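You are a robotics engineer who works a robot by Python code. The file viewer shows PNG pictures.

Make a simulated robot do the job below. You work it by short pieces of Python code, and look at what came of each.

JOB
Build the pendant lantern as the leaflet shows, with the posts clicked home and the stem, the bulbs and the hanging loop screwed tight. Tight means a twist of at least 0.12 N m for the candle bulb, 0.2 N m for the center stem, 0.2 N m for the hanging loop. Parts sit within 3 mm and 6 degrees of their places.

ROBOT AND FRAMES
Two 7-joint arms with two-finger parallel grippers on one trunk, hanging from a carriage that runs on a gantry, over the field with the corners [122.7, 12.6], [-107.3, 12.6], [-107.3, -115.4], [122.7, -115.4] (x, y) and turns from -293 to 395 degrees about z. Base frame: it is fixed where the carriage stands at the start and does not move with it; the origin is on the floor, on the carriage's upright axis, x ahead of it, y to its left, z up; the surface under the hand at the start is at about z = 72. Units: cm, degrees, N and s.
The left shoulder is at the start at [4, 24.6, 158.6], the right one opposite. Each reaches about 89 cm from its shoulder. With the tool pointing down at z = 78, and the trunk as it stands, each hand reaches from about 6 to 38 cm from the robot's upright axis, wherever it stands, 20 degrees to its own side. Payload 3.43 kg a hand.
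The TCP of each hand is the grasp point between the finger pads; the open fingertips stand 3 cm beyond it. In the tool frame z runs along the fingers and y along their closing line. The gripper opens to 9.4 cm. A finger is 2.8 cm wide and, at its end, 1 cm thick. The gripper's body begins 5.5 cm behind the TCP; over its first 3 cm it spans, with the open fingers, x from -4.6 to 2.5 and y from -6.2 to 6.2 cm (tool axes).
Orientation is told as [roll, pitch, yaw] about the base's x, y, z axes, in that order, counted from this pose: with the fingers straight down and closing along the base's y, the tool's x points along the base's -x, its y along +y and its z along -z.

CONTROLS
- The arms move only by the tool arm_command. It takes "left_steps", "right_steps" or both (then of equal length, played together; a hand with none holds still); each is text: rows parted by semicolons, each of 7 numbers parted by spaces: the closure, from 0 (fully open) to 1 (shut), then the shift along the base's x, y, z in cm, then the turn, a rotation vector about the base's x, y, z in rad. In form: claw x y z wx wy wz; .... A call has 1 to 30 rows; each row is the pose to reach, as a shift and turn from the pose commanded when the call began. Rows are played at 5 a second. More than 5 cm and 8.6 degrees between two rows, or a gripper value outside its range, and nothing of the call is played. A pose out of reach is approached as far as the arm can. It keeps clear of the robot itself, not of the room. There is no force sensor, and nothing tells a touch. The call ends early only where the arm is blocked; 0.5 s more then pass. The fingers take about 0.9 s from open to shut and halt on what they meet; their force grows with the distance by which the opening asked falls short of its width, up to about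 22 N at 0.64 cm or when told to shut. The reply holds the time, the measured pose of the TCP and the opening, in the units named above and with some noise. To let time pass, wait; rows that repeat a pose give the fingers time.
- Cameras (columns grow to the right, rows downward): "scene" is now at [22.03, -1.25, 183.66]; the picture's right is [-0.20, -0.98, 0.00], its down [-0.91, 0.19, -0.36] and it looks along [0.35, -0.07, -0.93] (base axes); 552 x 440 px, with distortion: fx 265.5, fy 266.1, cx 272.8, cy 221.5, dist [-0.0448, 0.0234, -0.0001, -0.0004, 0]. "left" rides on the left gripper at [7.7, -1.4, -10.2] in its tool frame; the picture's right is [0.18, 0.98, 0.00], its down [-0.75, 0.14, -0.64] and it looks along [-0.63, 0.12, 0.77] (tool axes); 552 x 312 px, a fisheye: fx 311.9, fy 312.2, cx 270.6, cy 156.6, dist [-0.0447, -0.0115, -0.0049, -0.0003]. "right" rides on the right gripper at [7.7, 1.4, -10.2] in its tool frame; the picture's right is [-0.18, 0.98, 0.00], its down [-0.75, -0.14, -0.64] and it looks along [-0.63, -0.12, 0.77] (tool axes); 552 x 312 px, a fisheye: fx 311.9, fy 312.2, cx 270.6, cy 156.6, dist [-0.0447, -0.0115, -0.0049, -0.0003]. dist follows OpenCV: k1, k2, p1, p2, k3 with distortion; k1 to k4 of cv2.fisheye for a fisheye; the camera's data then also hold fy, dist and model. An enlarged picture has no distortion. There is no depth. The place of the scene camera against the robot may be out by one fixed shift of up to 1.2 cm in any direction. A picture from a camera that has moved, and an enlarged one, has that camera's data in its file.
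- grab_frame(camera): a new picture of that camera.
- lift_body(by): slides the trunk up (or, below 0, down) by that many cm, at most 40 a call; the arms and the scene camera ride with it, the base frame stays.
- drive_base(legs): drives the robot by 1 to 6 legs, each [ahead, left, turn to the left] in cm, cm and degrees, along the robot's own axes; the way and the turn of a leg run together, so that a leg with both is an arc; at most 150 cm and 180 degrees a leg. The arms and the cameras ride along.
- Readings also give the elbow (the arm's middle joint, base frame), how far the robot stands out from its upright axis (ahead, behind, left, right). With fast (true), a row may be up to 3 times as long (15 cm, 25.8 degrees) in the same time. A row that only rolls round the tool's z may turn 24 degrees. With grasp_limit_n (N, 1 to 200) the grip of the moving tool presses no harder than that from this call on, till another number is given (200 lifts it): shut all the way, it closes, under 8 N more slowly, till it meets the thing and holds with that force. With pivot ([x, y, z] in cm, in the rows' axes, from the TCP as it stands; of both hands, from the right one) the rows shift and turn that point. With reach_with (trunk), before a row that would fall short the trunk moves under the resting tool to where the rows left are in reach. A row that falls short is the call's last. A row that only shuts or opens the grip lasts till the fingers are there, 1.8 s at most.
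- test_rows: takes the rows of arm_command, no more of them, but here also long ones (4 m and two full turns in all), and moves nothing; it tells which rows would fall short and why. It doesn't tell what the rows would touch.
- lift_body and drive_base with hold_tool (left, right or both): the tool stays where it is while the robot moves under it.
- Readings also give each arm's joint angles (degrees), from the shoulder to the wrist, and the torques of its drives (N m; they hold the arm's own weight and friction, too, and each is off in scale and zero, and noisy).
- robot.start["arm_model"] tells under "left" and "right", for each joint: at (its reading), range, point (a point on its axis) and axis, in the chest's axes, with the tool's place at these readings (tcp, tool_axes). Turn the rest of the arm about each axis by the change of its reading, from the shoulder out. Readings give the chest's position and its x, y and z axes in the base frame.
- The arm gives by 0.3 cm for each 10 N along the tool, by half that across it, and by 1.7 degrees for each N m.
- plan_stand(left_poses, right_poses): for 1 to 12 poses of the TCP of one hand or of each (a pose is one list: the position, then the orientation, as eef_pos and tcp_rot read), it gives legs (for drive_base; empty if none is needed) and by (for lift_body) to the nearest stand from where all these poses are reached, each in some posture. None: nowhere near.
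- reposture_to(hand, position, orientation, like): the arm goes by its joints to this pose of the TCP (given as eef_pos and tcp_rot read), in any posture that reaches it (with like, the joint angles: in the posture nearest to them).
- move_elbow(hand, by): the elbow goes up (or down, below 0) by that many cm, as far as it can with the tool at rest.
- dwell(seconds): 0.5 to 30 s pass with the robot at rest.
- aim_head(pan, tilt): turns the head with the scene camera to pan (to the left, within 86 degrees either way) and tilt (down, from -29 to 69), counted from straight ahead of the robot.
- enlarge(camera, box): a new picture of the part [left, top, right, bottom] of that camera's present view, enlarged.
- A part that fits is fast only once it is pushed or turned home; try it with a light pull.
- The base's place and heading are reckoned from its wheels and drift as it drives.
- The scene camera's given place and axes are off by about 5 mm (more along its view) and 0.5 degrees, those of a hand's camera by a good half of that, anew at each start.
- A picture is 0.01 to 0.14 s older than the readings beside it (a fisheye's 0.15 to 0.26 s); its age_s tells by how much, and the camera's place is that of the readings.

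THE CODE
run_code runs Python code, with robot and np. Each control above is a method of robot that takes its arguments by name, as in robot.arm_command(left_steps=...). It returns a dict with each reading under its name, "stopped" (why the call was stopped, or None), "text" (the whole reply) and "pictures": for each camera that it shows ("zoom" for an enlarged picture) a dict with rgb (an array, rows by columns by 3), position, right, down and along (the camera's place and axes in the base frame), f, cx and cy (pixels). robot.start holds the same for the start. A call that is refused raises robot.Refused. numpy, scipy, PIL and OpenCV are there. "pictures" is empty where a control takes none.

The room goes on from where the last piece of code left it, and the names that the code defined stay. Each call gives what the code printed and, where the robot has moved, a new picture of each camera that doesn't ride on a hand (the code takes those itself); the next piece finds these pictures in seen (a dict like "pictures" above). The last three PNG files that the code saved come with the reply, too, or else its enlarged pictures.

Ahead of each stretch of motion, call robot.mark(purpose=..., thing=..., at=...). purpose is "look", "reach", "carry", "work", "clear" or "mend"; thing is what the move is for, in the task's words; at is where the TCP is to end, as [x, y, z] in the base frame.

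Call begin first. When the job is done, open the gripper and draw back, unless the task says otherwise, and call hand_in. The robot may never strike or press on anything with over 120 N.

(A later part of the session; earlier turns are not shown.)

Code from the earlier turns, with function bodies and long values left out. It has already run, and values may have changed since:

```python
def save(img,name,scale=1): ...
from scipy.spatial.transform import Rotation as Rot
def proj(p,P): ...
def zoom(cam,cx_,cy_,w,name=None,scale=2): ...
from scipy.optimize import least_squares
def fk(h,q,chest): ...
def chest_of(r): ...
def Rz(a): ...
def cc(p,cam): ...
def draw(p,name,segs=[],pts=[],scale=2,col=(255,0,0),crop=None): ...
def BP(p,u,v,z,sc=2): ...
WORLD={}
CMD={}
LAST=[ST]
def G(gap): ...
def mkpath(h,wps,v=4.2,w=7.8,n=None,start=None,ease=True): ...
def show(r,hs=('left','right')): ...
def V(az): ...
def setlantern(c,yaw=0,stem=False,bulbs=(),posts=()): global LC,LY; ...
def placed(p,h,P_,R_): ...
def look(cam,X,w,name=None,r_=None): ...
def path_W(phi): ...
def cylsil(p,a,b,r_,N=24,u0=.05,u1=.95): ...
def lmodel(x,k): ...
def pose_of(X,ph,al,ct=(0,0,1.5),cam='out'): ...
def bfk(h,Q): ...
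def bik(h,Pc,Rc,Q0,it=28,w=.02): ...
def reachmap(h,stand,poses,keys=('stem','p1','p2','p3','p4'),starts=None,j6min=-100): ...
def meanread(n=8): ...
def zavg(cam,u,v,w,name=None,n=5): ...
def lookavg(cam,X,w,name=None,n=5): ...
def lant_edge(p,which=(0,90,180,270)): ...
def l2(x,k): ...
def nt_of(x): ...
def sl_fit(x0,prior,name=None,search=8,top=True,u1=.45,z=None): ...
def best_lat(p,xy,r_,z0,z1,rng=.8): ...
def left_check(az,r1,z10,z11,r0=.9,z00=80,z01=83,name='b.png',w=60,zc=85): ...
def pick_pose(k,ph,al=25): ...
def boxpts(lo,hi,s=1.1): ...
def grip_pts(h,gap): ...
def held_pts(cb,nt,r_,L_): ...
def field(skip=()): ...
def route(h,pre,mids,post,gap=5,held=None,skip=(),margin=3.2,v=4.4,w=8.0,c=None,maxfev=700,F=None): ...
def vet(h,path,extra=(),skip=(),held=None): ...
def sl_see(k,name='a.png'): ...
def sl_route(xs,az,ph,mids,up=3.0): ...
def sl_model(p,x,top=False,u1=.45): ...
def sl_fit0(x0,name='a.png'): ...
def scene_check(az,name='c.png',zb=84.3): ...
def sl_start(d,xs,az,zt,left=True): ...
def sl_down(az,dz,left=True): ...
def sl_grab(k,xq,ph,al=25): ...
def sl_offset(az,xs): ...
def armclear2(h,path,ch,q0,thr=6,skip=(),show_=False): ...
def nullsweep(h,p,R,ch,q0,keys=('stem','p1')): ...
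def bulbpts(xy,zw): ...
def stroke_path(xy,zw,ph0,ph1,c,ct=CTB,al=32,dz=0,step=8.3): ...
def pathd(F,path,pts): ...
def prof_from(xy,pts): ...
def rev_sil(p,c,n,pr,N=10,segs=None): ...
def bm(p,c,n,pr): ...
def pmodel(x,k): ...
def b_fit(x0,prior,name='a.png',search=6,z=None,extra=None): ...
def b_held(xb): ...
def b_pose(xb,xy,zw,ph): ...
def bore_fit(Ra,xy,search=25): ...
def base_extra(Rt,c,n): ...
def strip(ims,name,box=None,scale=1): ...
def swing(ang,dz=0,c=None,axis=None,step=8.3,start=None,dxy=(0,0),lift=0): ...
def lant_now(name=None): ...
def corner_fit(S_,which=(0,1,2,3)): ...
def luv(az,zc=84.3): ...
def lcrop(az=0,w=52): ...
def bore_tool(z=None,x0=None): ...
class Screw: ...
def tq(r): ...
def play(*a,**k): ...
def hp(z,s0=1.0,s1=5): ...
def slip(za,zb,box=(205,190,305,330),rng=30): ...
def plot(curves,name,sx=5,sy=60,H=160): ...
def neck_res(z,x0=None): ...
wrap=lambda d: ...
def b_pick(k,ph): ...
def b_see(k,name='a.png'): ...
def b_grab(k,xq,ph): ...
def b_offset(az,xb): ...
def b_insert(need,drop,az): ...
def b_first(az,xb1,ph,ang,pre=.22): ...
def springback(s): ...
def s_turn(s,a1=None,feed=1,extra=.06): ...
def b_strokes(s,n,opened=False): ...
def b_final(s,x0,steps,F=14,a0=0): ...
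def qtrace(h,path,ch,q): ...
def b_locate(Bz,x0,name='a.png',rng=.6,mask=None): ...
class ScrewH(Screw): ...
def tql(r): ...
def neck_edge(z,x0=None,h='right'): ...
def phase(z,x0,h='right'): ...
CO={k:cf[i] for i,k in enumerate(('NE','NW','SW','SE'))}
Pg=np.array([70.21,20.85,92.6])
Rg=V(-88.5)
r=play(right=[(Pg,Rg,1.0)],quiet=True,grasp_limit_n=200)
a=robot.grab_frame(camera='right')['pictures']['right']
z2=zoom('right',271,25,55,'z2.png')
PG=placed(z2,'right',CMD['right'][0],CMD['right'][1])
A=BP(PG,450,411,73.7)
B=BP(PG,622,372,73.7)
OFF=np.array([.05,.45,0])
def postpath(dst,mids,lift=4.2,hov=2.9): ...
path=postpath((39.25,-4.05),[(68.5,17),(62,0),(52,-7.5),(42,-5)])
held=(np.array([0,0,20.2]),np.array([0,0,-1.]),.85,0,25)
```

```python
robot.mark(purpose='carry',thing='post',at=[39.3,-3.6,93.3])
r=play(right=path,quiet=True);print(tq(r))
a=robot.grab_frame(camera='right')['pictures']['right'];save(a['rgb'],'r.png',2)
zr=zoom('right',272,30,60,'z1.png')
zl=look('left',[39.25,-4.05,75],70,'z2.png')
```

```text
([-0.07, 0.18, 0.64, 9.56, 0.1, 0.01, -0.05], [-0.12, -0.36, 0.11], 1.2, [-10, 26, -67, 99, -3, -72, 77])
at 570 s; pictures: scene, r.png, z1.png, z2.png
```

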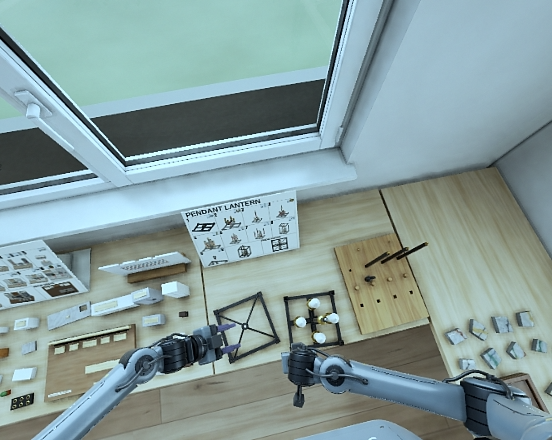

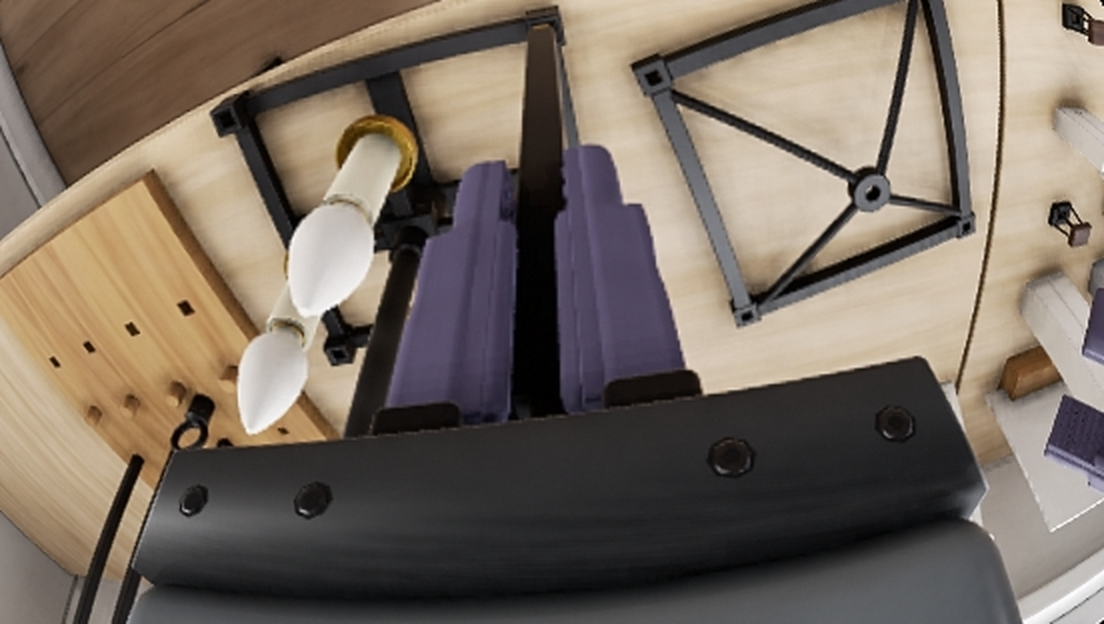

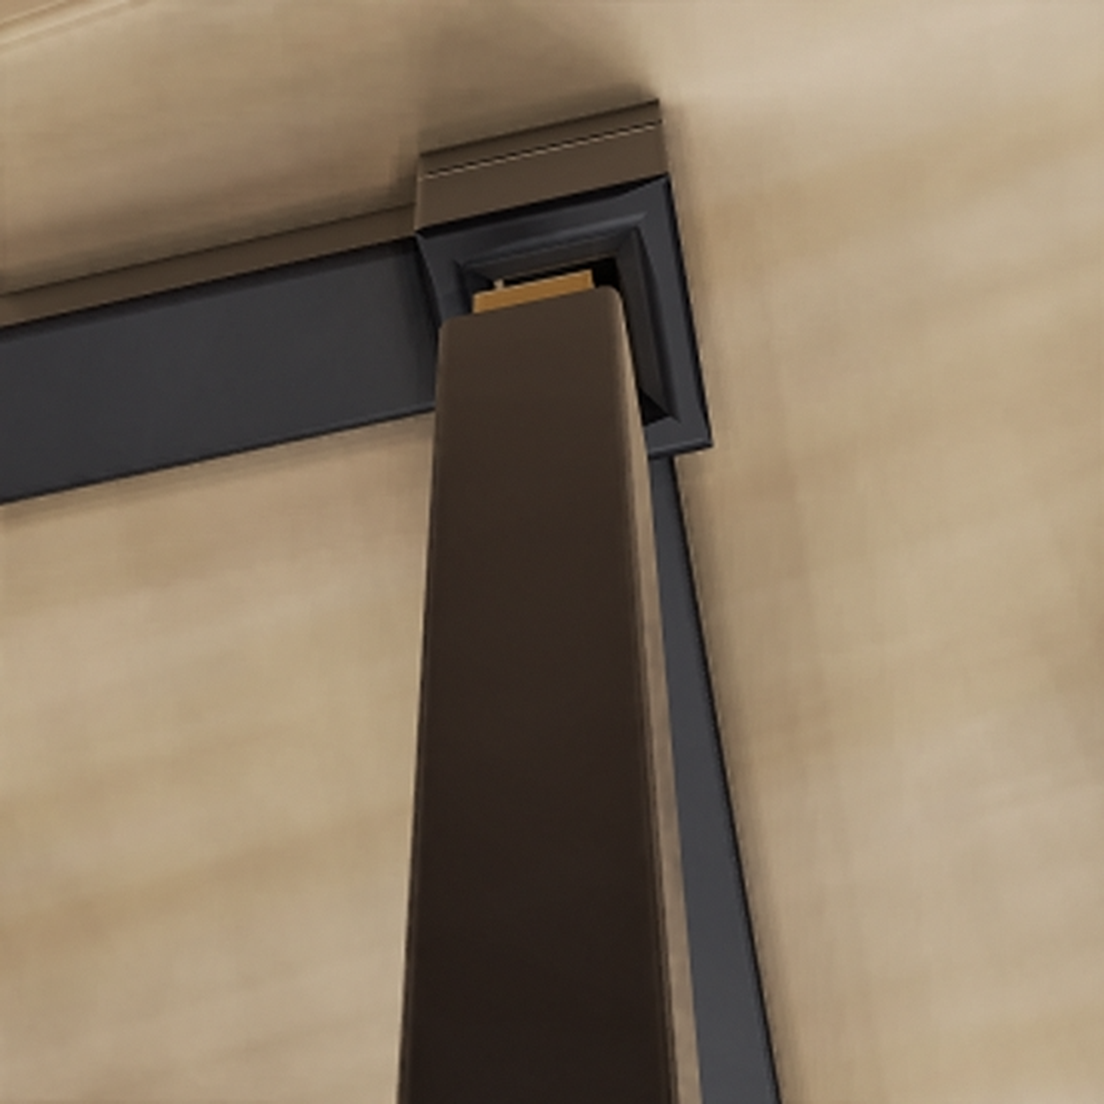

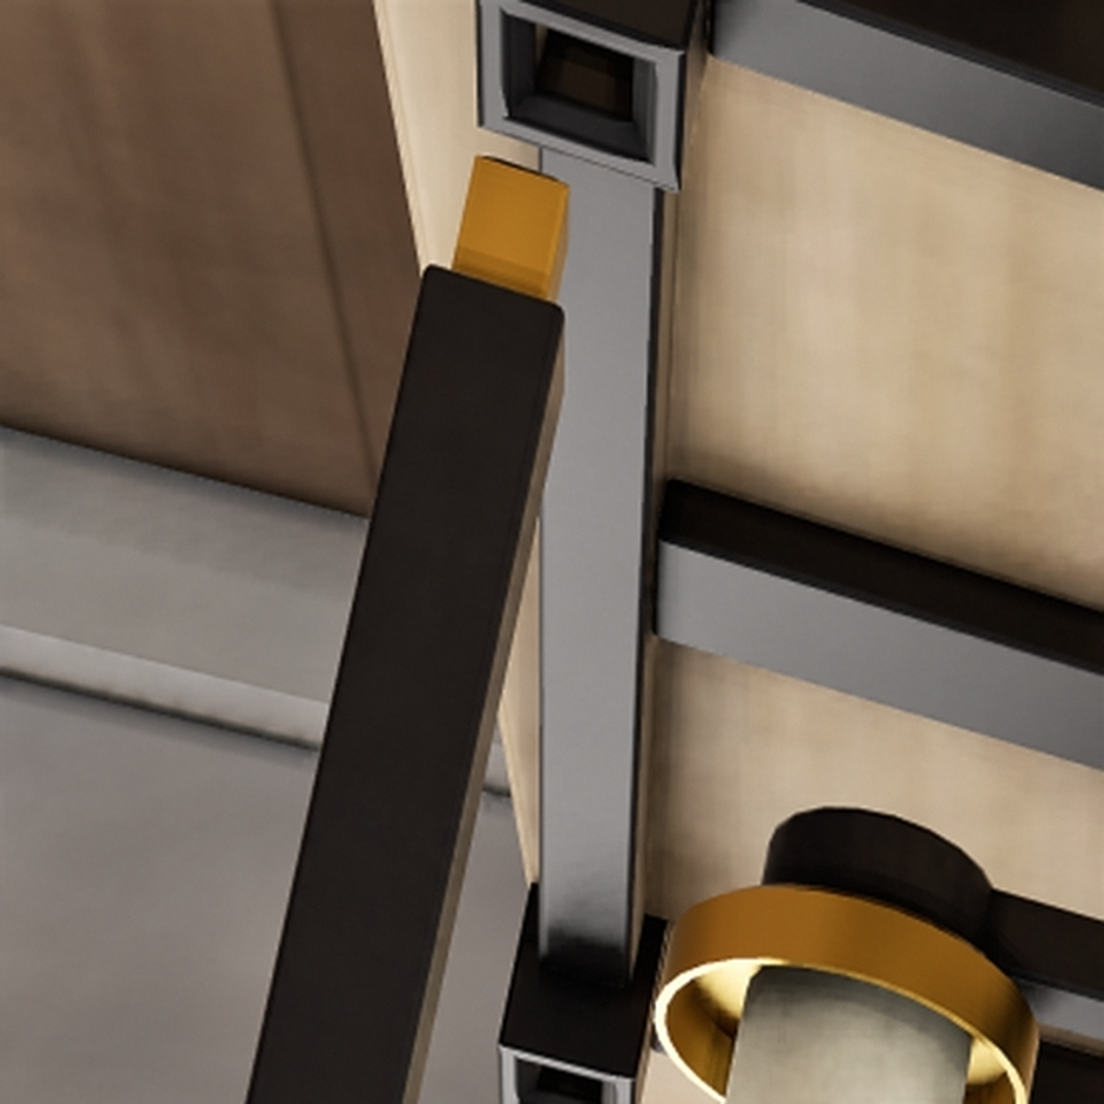

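```python
ZR=placed(zr,'right',CMD['right'][0],CMD['right'][1]);ZL=placed(zl,'left',CMD['left'][0],CMD['left'][1])
def postfit(obs,c0,verbose=True,Lt0=1.3,fixLt=False):
    """obs: list of (pic, [(kind,sx,sy,u,v)]); kind b block top, s shoulder, t tenon end"""
    R2=Rz(LY)[:2,:2];n=len(obs)
    def f(x):
        dx,dy,zs,Lt,wb,ws,wt,yaw=x[:8];Ry=Rz(LY+yaw)[:2,:2];r=[]
        for k,(p,l) in enumerate(obs):
            c=x[8+2*k:10+2*k]
            for kind,sx,sy,u,v in l:
                s=np.array([sx,sy])/2
                X=np.r_[c+R2@s*wb,74.35] if kind=='b' else np.r_[c+[dx,dy]+Ry@s*(ws if kind=='s' else wt),zs-(Lt if kind=='t' else 0)]
                r+=list((proj(p,X)+.5)*2-.5-[u,v])
        r+=[(Lt-Lt0)*(300 if fixLt else 3),(wb-1.75)*20,(ws-1.16)*20,(wt-.8)*20,yaw*.7]
        return np.array(r)
    s=least_squares(f,np.r_[0,0,76.6,Lt0,1.75,1.16,.8,0,np.tile(c0,n)])
    if verbose:print('dx dy zs Lt wb ws wt yaw',s.x[:8].round(3),'socket',s.x[8:].round(2),'res',abs(s.fun).max().round(1))
    return s.x
x=postfit([(ZR,[('b',1,-1,416,234),('b',-1,-1,667,174),('b',-1,1,711,444),('s',1,-1,440,320),('s',-1,-1,620,282),('t',1,-1,472,297),('t',-1,-1,594,268)]),
 (ZL,[('b',1,-1,477,125),('b',1,1,679,192),('b',-1,1,682,55),('s',-1,-1,424,262),('s',-1,1,560,305),('t',-1,-1,477,154),('t',-1,1,565,182)])],(39.25,-4.05))
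```

```text
dx dy zs Lt wb ws wt yaw [ 0.06 -0.3  76.84  1.31  1.76  1.16  0.79  0.86] socket [39.14 -3.22 39.54 -3.47] res 4.1
at 570 s; pictures: none, as the robot has not moved
```

```python
p,R,c=CMD['right'];p0=p+[-.06,.3,0];R=Rz(-.4)@R
t0=np.array(LAST[0]['right_joint torques'])
r=play(right=[(p0-[0,0,.5],R,1),(p0-[0,0,1.1],R,1),(p0-[0,0,1.7],R,1)],quiet=True);print(tq(r))
zr=zoom('right',272,30,60,'z1.png')
zl=look('left',[39.25,-4.05,75],70,'z2.png')
```

```text
([0.36, -1.36, -0.46, 9.91, 0.14, 0.74, -0.04], [0.05, -0.23, 0.16], 1.2, [-9, 24, -66, 95, -5, -70, 79])
at 571 s; pictures: scene, z1.png, z2.png
```

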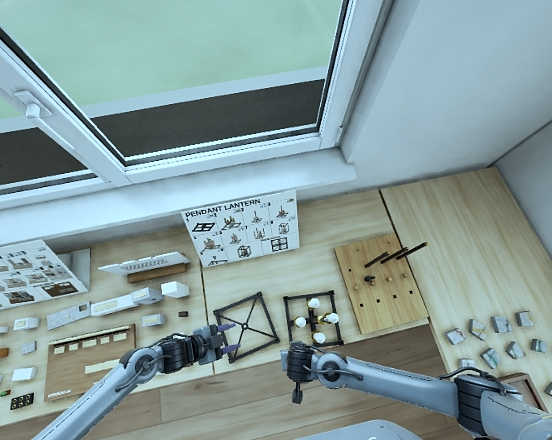

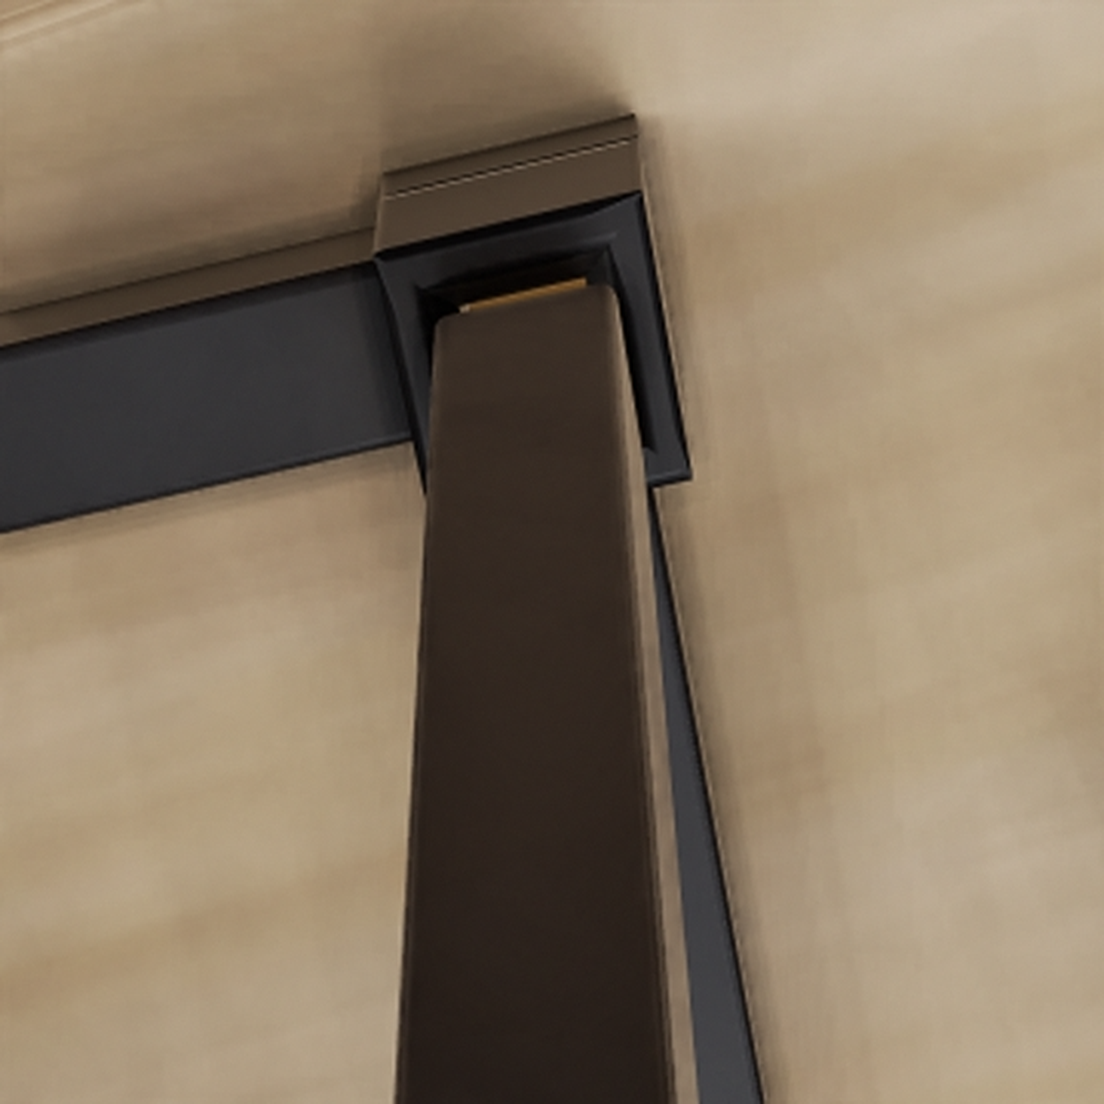

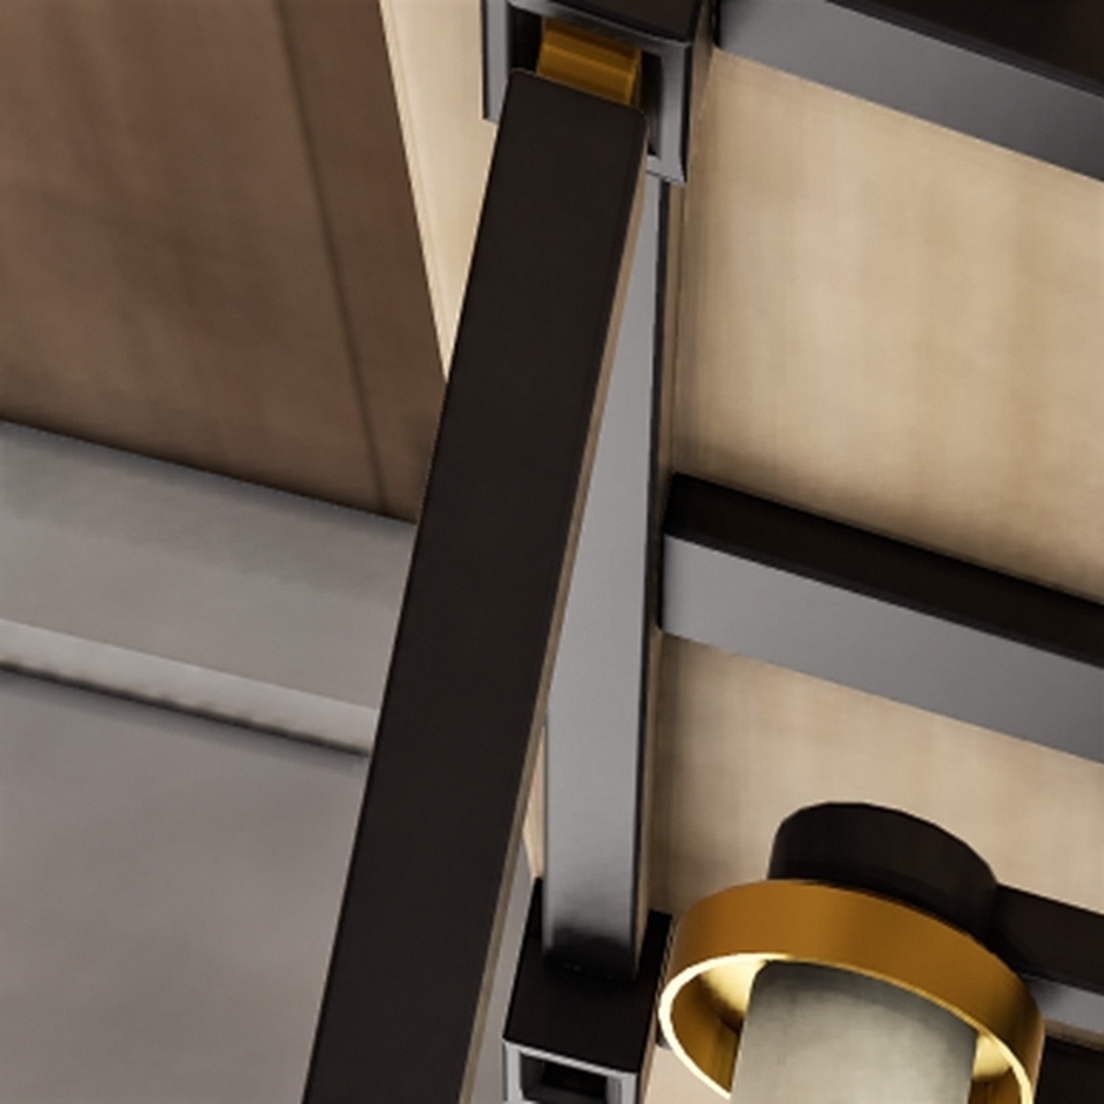

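```python
robot.mark(purpose='work',thing='post',at=(p0-[0,0,3.0]).tolist())
r=play(right=[(p0-[0,0,2.2],R,1),(p0-[0,0,2.6],R,1),(p0-[0,0,3.0],R,1)],quiet=True);print(tq(r))
zr=zoom('right',272,30,60,'z1.png')
zl=look('left',[39.25,-4.05,75],70,'z2.png')
```

```text
([0.9, 0.24, 1.98, 4.36, 0.38, 1.88, -0.2], [-0.15, -0.3, 0.91], 1.15, [-8, 24, -68, 94, -4, -69, 79])
at 572 s; pictures: scene, z1.png, z2.png
```

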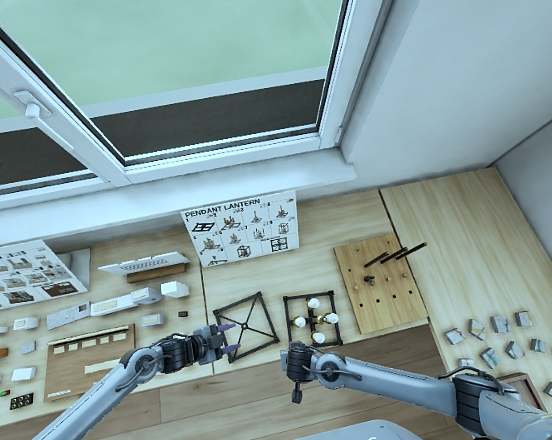

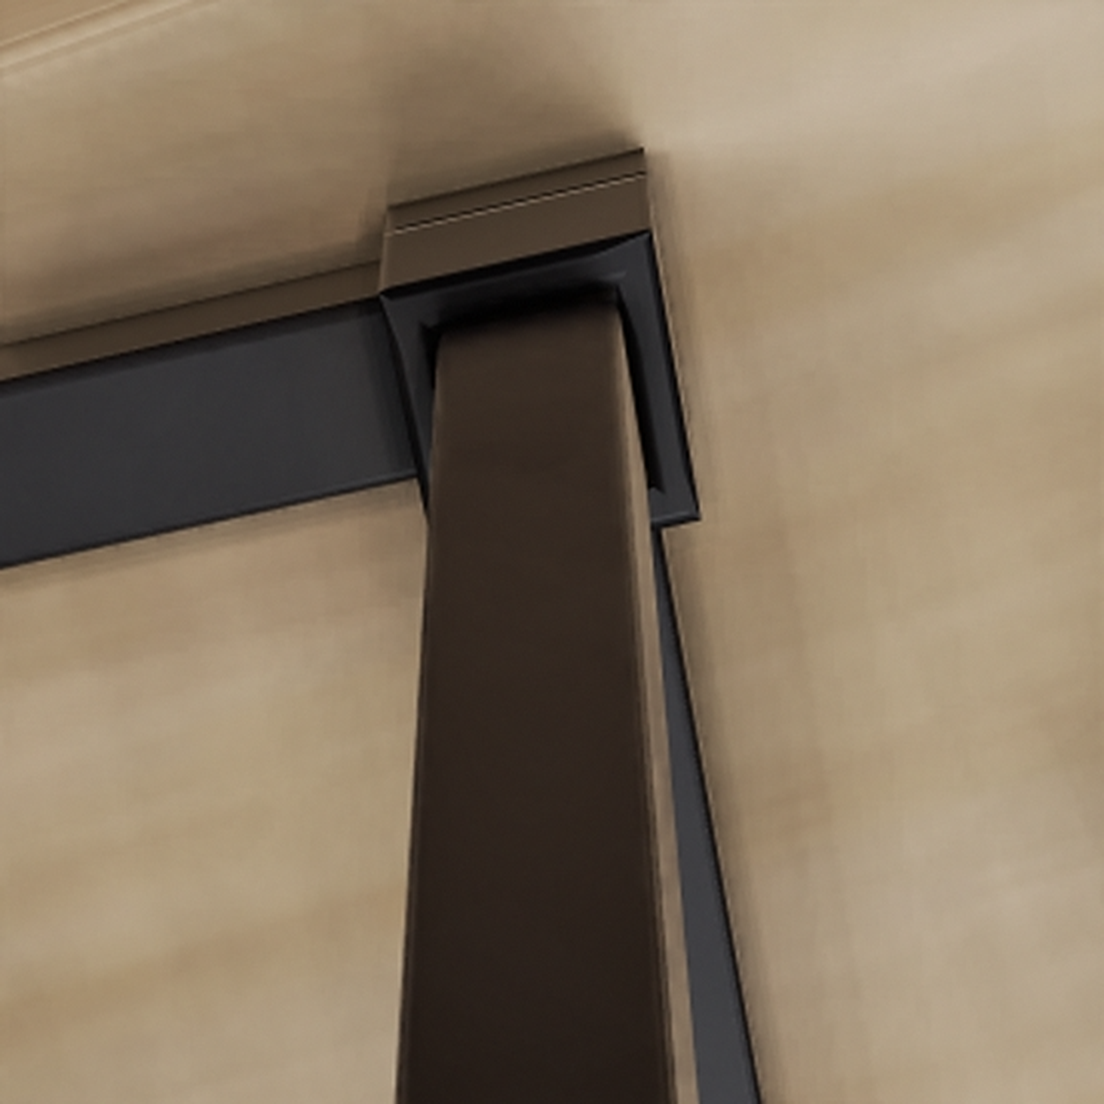

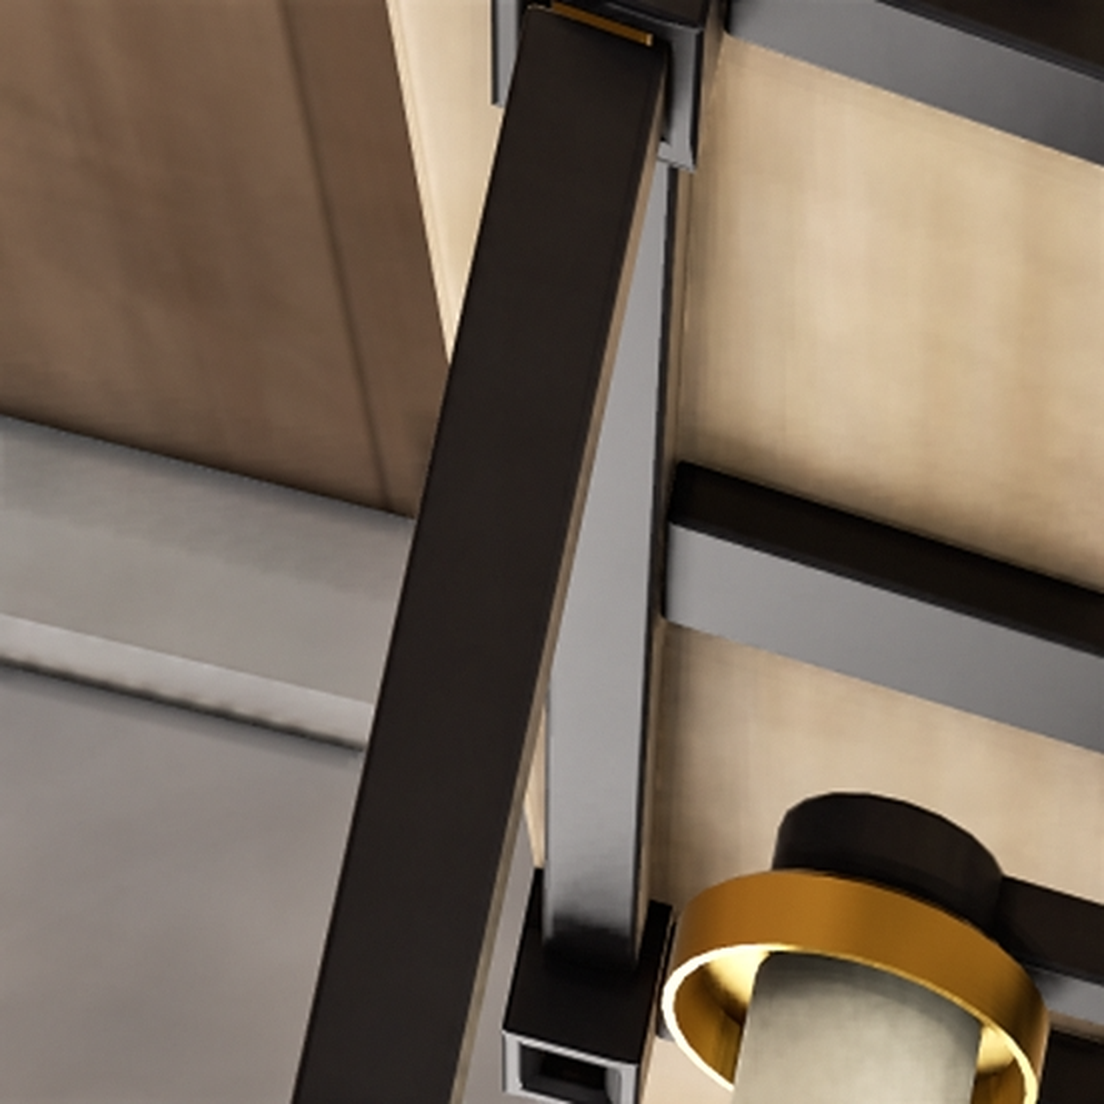

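```python
def fext(r,r0,h='right'):
    """rough outer wrench on the tool from the change of the drive torques"""
    P_,R_,pts,axs=fk(h,np.array(r[h+'_joint angles']),chest_of(r));J=np.r_[np.cross(axs,(P_-pts)/100).T,axs.T]
    d=np.array(r[h+'_joint torques'])-np.array(r0);w=np.array([.4,.4,.4,.4,.12,.12,.08])
    return -np.linalg.lstsq(J.T/w[:,None],d/w,rcond=None)[0]
print(fext(r,t0).round(2))
ZR=placed(zr,'right',CMD['right'][0]+[0,0,.75],CMD['right'][1]);ZL=placed(zl,'left',CMD['left'][0],CMD['left'][1])
x=postfit([(ZR,[('b',1,-1,380,294),('b',-1,-1,650,231),('b',-1,1,698,519),('s',1,-1,440,327),('s',-1,-1,617,288)]),
 (ZL,[('b',1,-1,491,103),('b',1,1,693,170),('b',-1,1,700,27),('s',-1,-1,527,3),('s',-1,1,664,47)])],(39.25,-4.05),fixLt=True)
z3=zoom('left',*proj(cc(robot.grab_frame(camera='left')['pictures']['left'],'left'),[39.25,-4.05,75]),35,'z3.png')
z4=zoom('right',270,150,200,'z1.png')
```

```text
[ 6.08 -5.42 25.59  0.39 -0.6  -0.11]
dx dy zs Lt wb ws wt yaw [-0.03 -0.02 74.43  1.3   1.76  1.17  0.8  -0.5 ] socket [39.21 -3.13 39.2  -3.3 ] res 3.4
at 572 s; pictures: z3.png, z1.png
```

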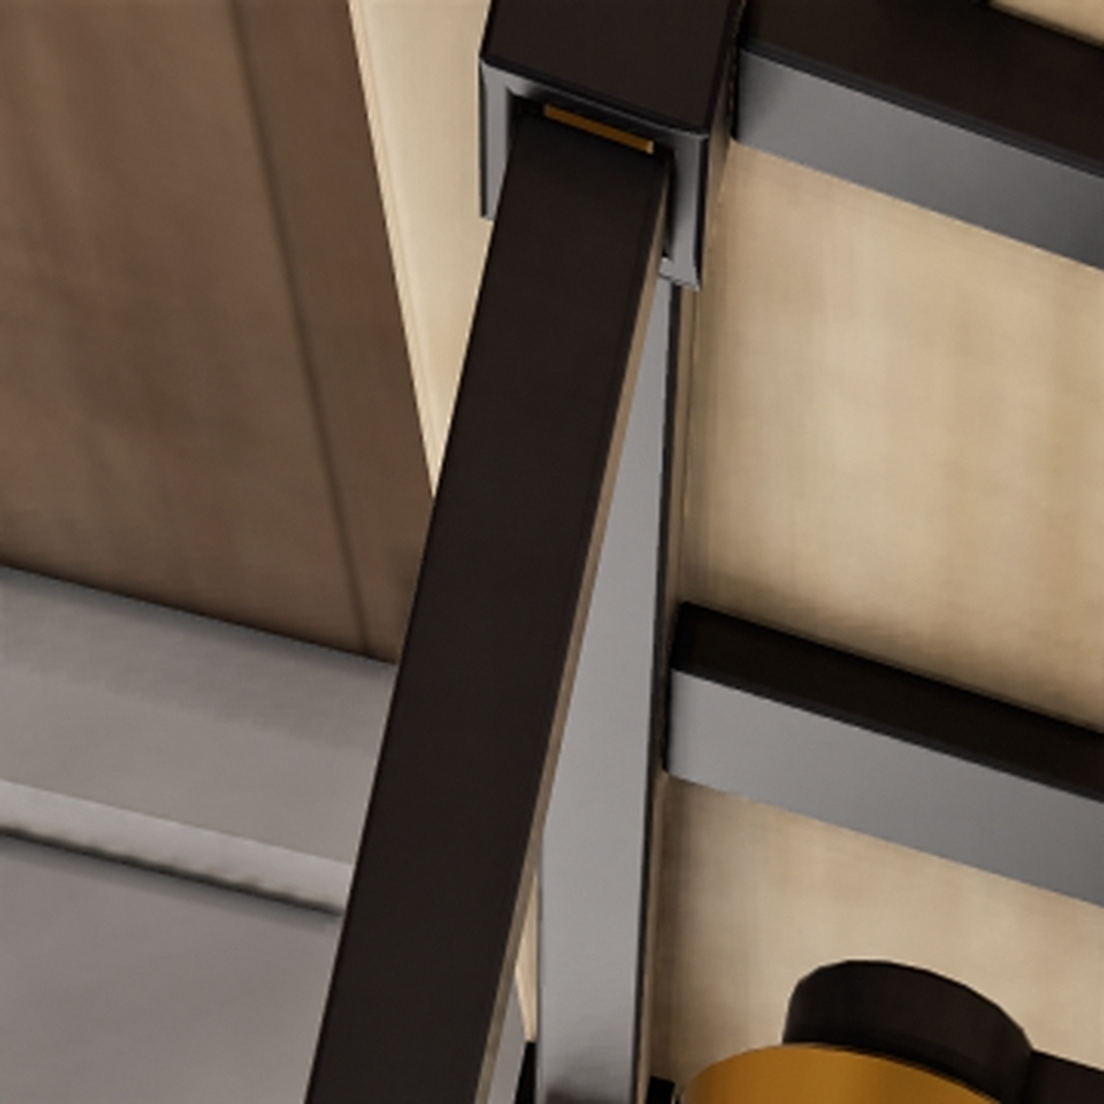

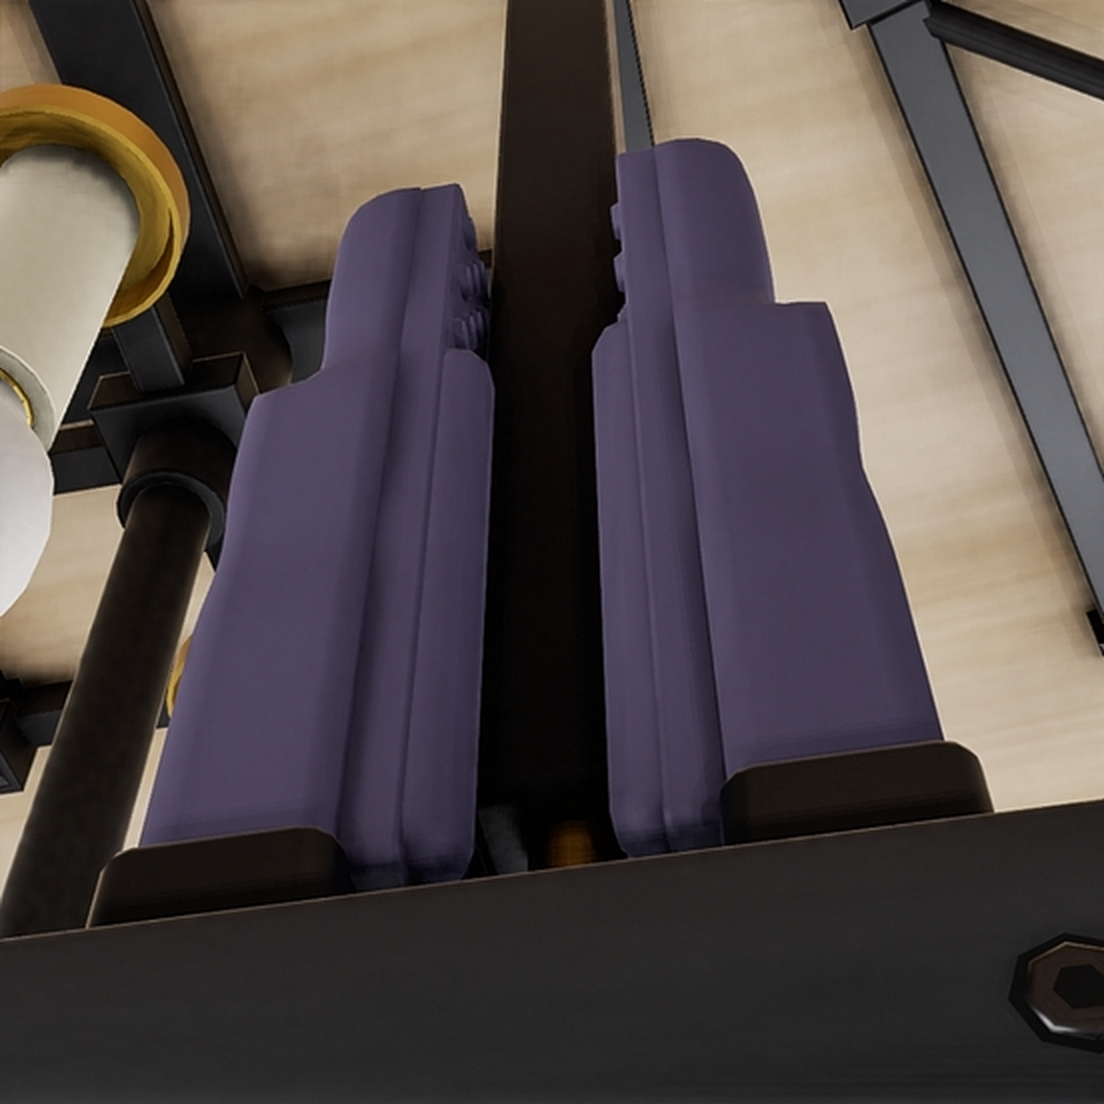

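```python
uvL=proj(cc(robot.grab_frame(camera='left')['pictures']['left'],'left'),[39.25,-4.05,75])
r=play(right=[(p0-[0,0,2.4],R,1),(p0-[0,0,1.95],R,1)],quiet=True);print(tq(r),fext(r,t0).round(1))
z5=zoom('left',*uvL,35)
zr2=zoom('right',272,30,60)
strip([z3,z5],'z1.png',(180,0,420,240),2);strip([zr,zr2],'z2.png',(150,40,400,300),2)
```

```text
([0.98, -1.11, 2.43, 9.75, 0.04, 0.33, 0.0], [0.01, -0.32, 0.2], 1.18, [-9, 24, -67, 94, -4, -69, 79]) [ 0.9 -6.5  1.5  2.9 -0.7  0.1]
at 573 s; pictures: scene, z1.png, z2.png
```

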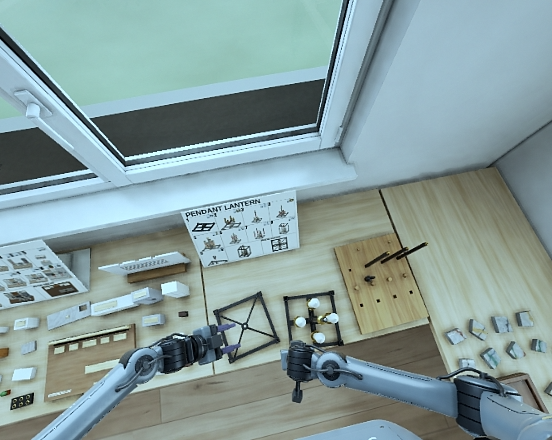

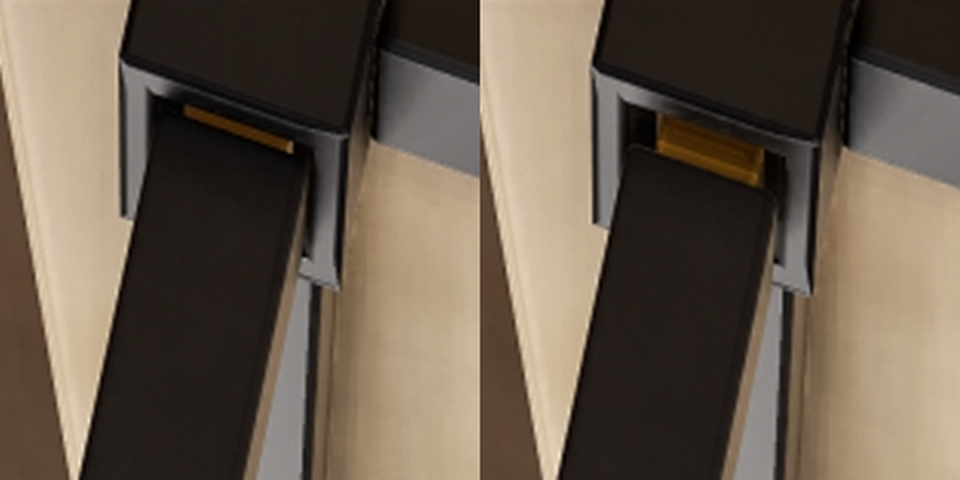

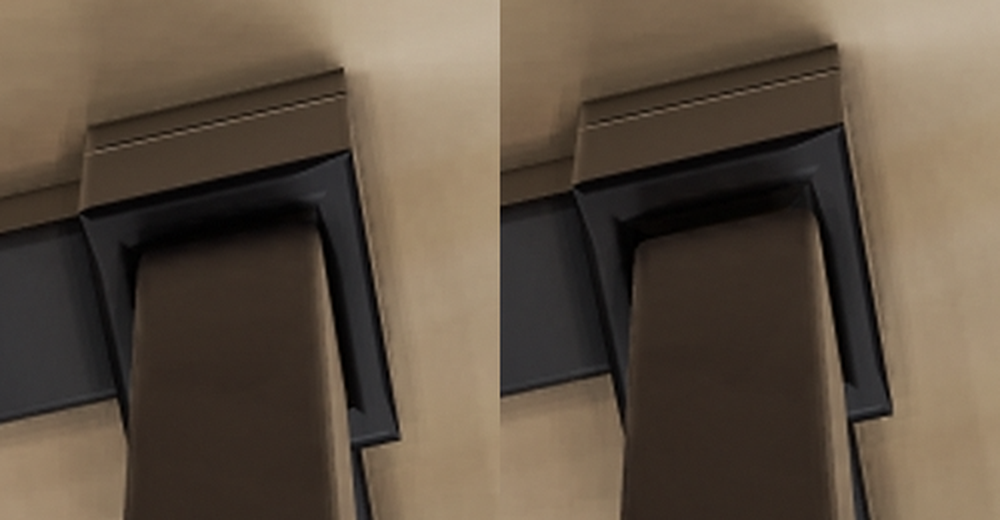

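```python
robot.mark(purpose='work',thing='post',at=(p0-[0,0,3.4]).tolist())
r=play(right=[(p0-[0,0,1.2],R,1),(p0-[0,0,.7],R,1)],quiet=True);print(tq(r));show(r,['right'])
t0=np.array(r['right_joint torques'])
zr=zoom('right',272,30,60);z6=zoom('left',*uvL,35,'z1.png');save(zr['rgb'],'z2.png',2)
```

```text
([0.17, -1.02, 0.67, 8.75, 0.1, 0.01, -0.06], [0.03, -0.26, 0.21], 1.18, [-9, 25, -67, 98, -4, -71, 79])
r t 573.4 pos [39.27, -3.56, 95.01] err [ 0.03 -0.26  0.21] [-0.26  0.43 -0.45] gap 1.18 q [-9.3, 25.2, -66.8, 97.5, -4.0, -70.6, 78.6] tau [0.17, -1.02, 0.67, 8.75, 0.1, 0.01, -0.06]
at 573 s; pictures: scene, z1.png, z2.png
```

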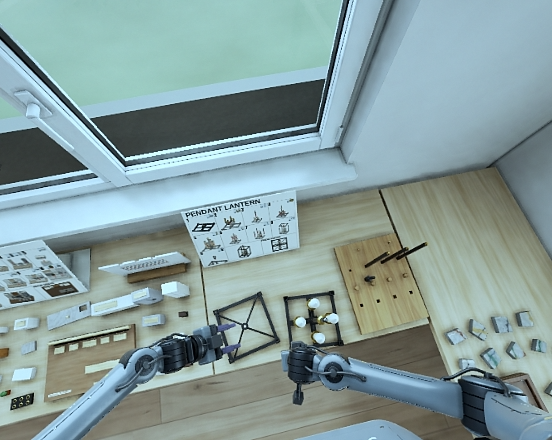

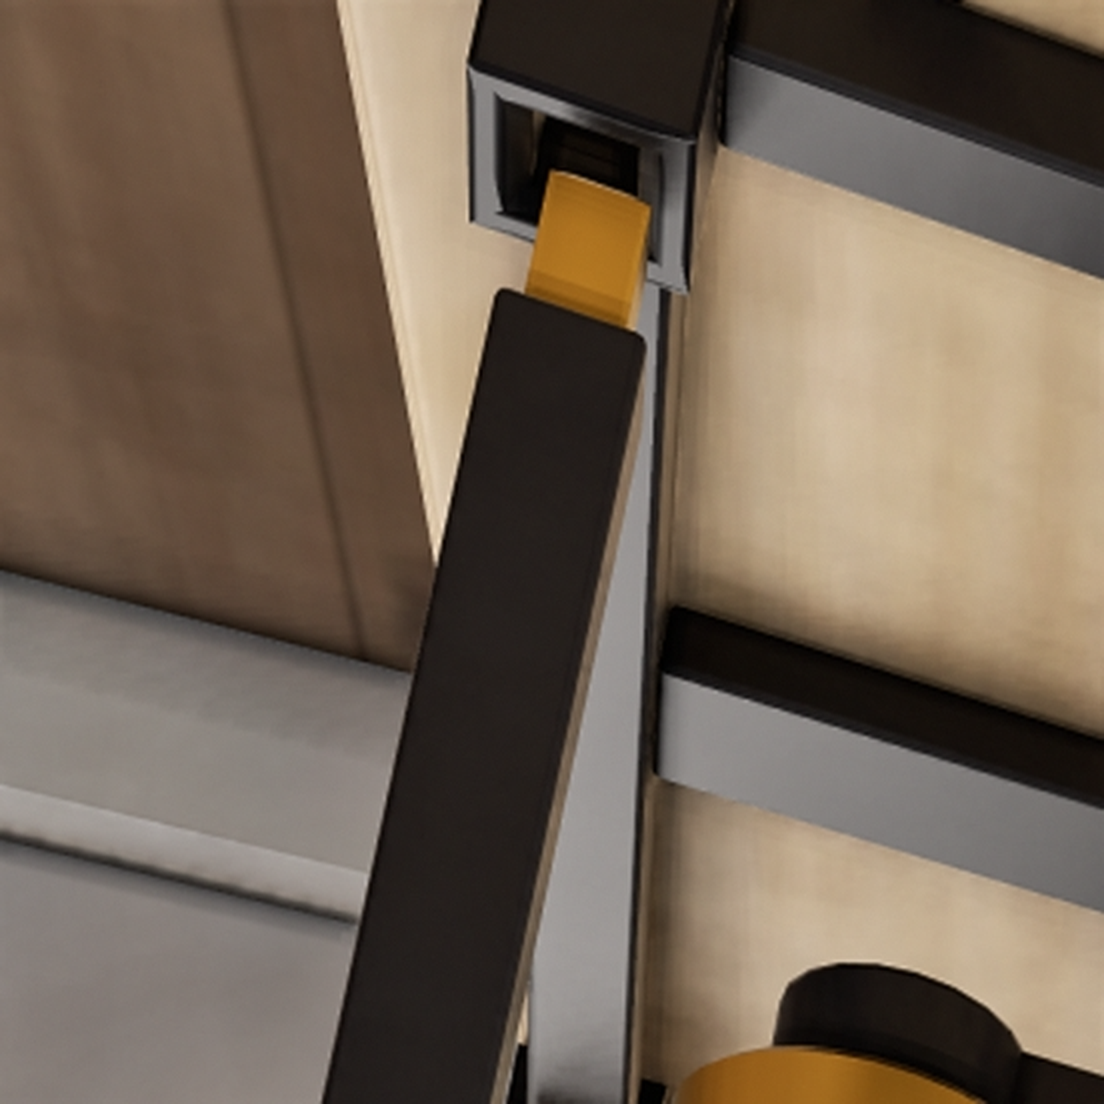

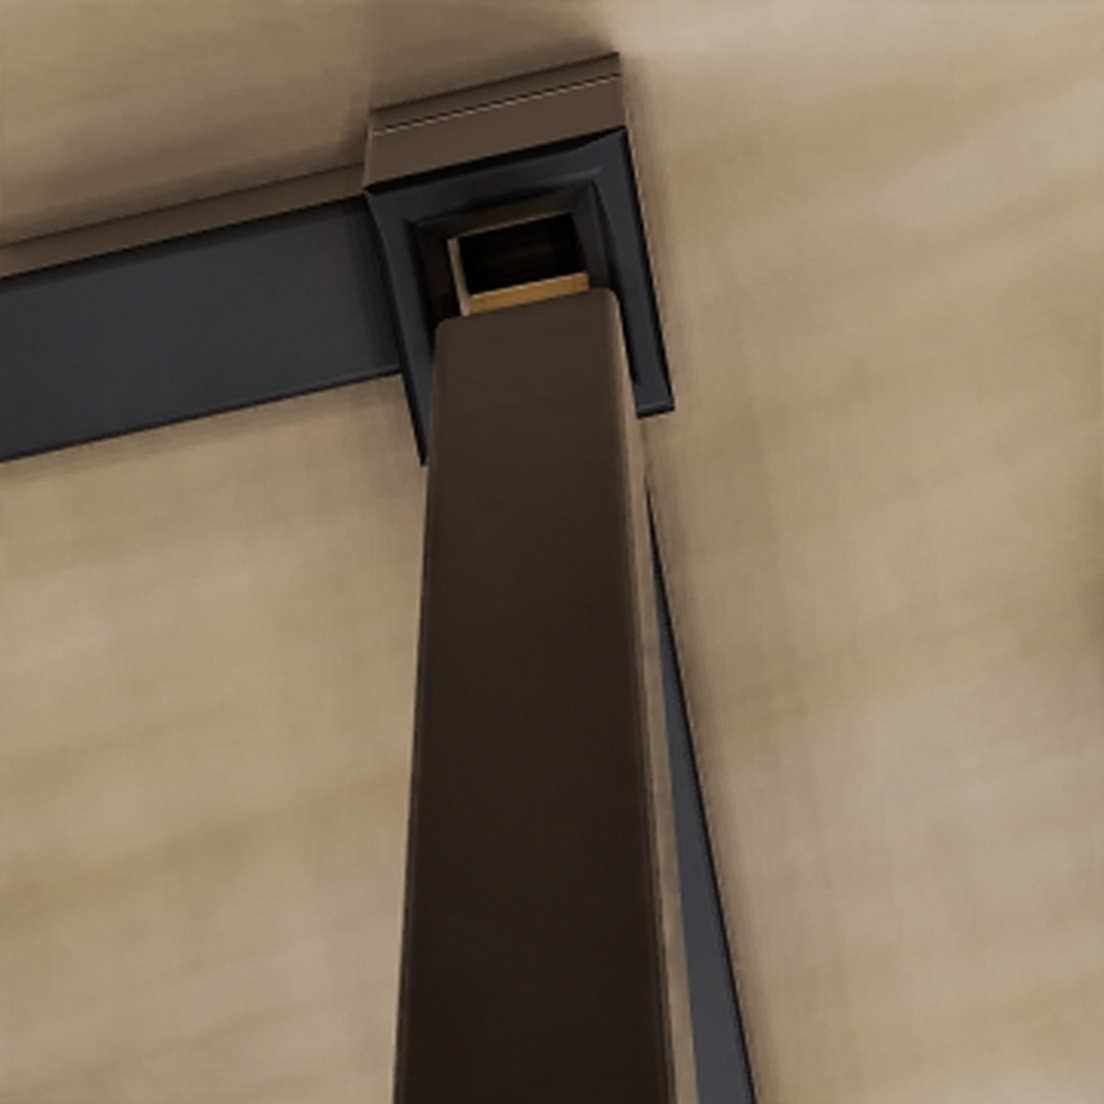

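```python
ZR=placed(zr,'right',CMD['right'][0],CMD['right'][1]);ZL=placed(z6,'left',CMD['left'][0],CMD['left'][1])
x=postfit([(ZR,[('b',1,-1,365,190),('b',-1,-1,624,125),('b',-1,1,674,410),('b',1,1,422,466),('s',1,-1,436,320),('s',-1,-1,615,285),('t',1,-1,468,298),('t',-1,-1,589,271)]),
 (ZL,[('b',1,-1,470,222),('b',1,1,685,293),('b',-1,1,694,138),('b',-1,-1,468,64),('s',-1,-1,497,284),('s',-1,1,641,333),('t',-1,-1,551,168),('t',-1,1,645,202)])],(39.25,-4.05))
# lean of the post: its foot in the tool frame, and in the left camera against the upright
print('foot from TCP',x[8:10]+x[:2]-CMD['right'][0][:2], 'foot z from TCP',x[2]-CMD['right'][0][2])
L=robot.grab_frame(camera='left')['pictures']['left'];Lp=placed(L,'left',CMD['left'][0],CMD['left'][1]);c_=x[10:12]+x[:2]
R2=Rz(LY)[:2,:2]
segs=[np.c_[np.tile(c_+R2@np.array(s)*.58,(10,1)),np.linspace(x[2],x[2]+20,10)] for s in((-1,-1),(-1,1),(1,1))]
draw(Lp,'z1.png',segs,scale=3)
S_=robot.grab_frame(camera='scene')['pictures']['scene']
zoom('left',200,150,240,'z2.png')
```

```text
dx dy zs Lt wb ws wt yaw [-0.07  0.21 76.02  1.3   1.77  1.15  0.78 -0.24] socket [39.26 -3.41 39.29 -3.41] res 4.8
foot from TCP [-0.05  0.1 ] foot z from TCP -18.781012016056167
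at 573 s; pictures: z1.png, z2.png
```

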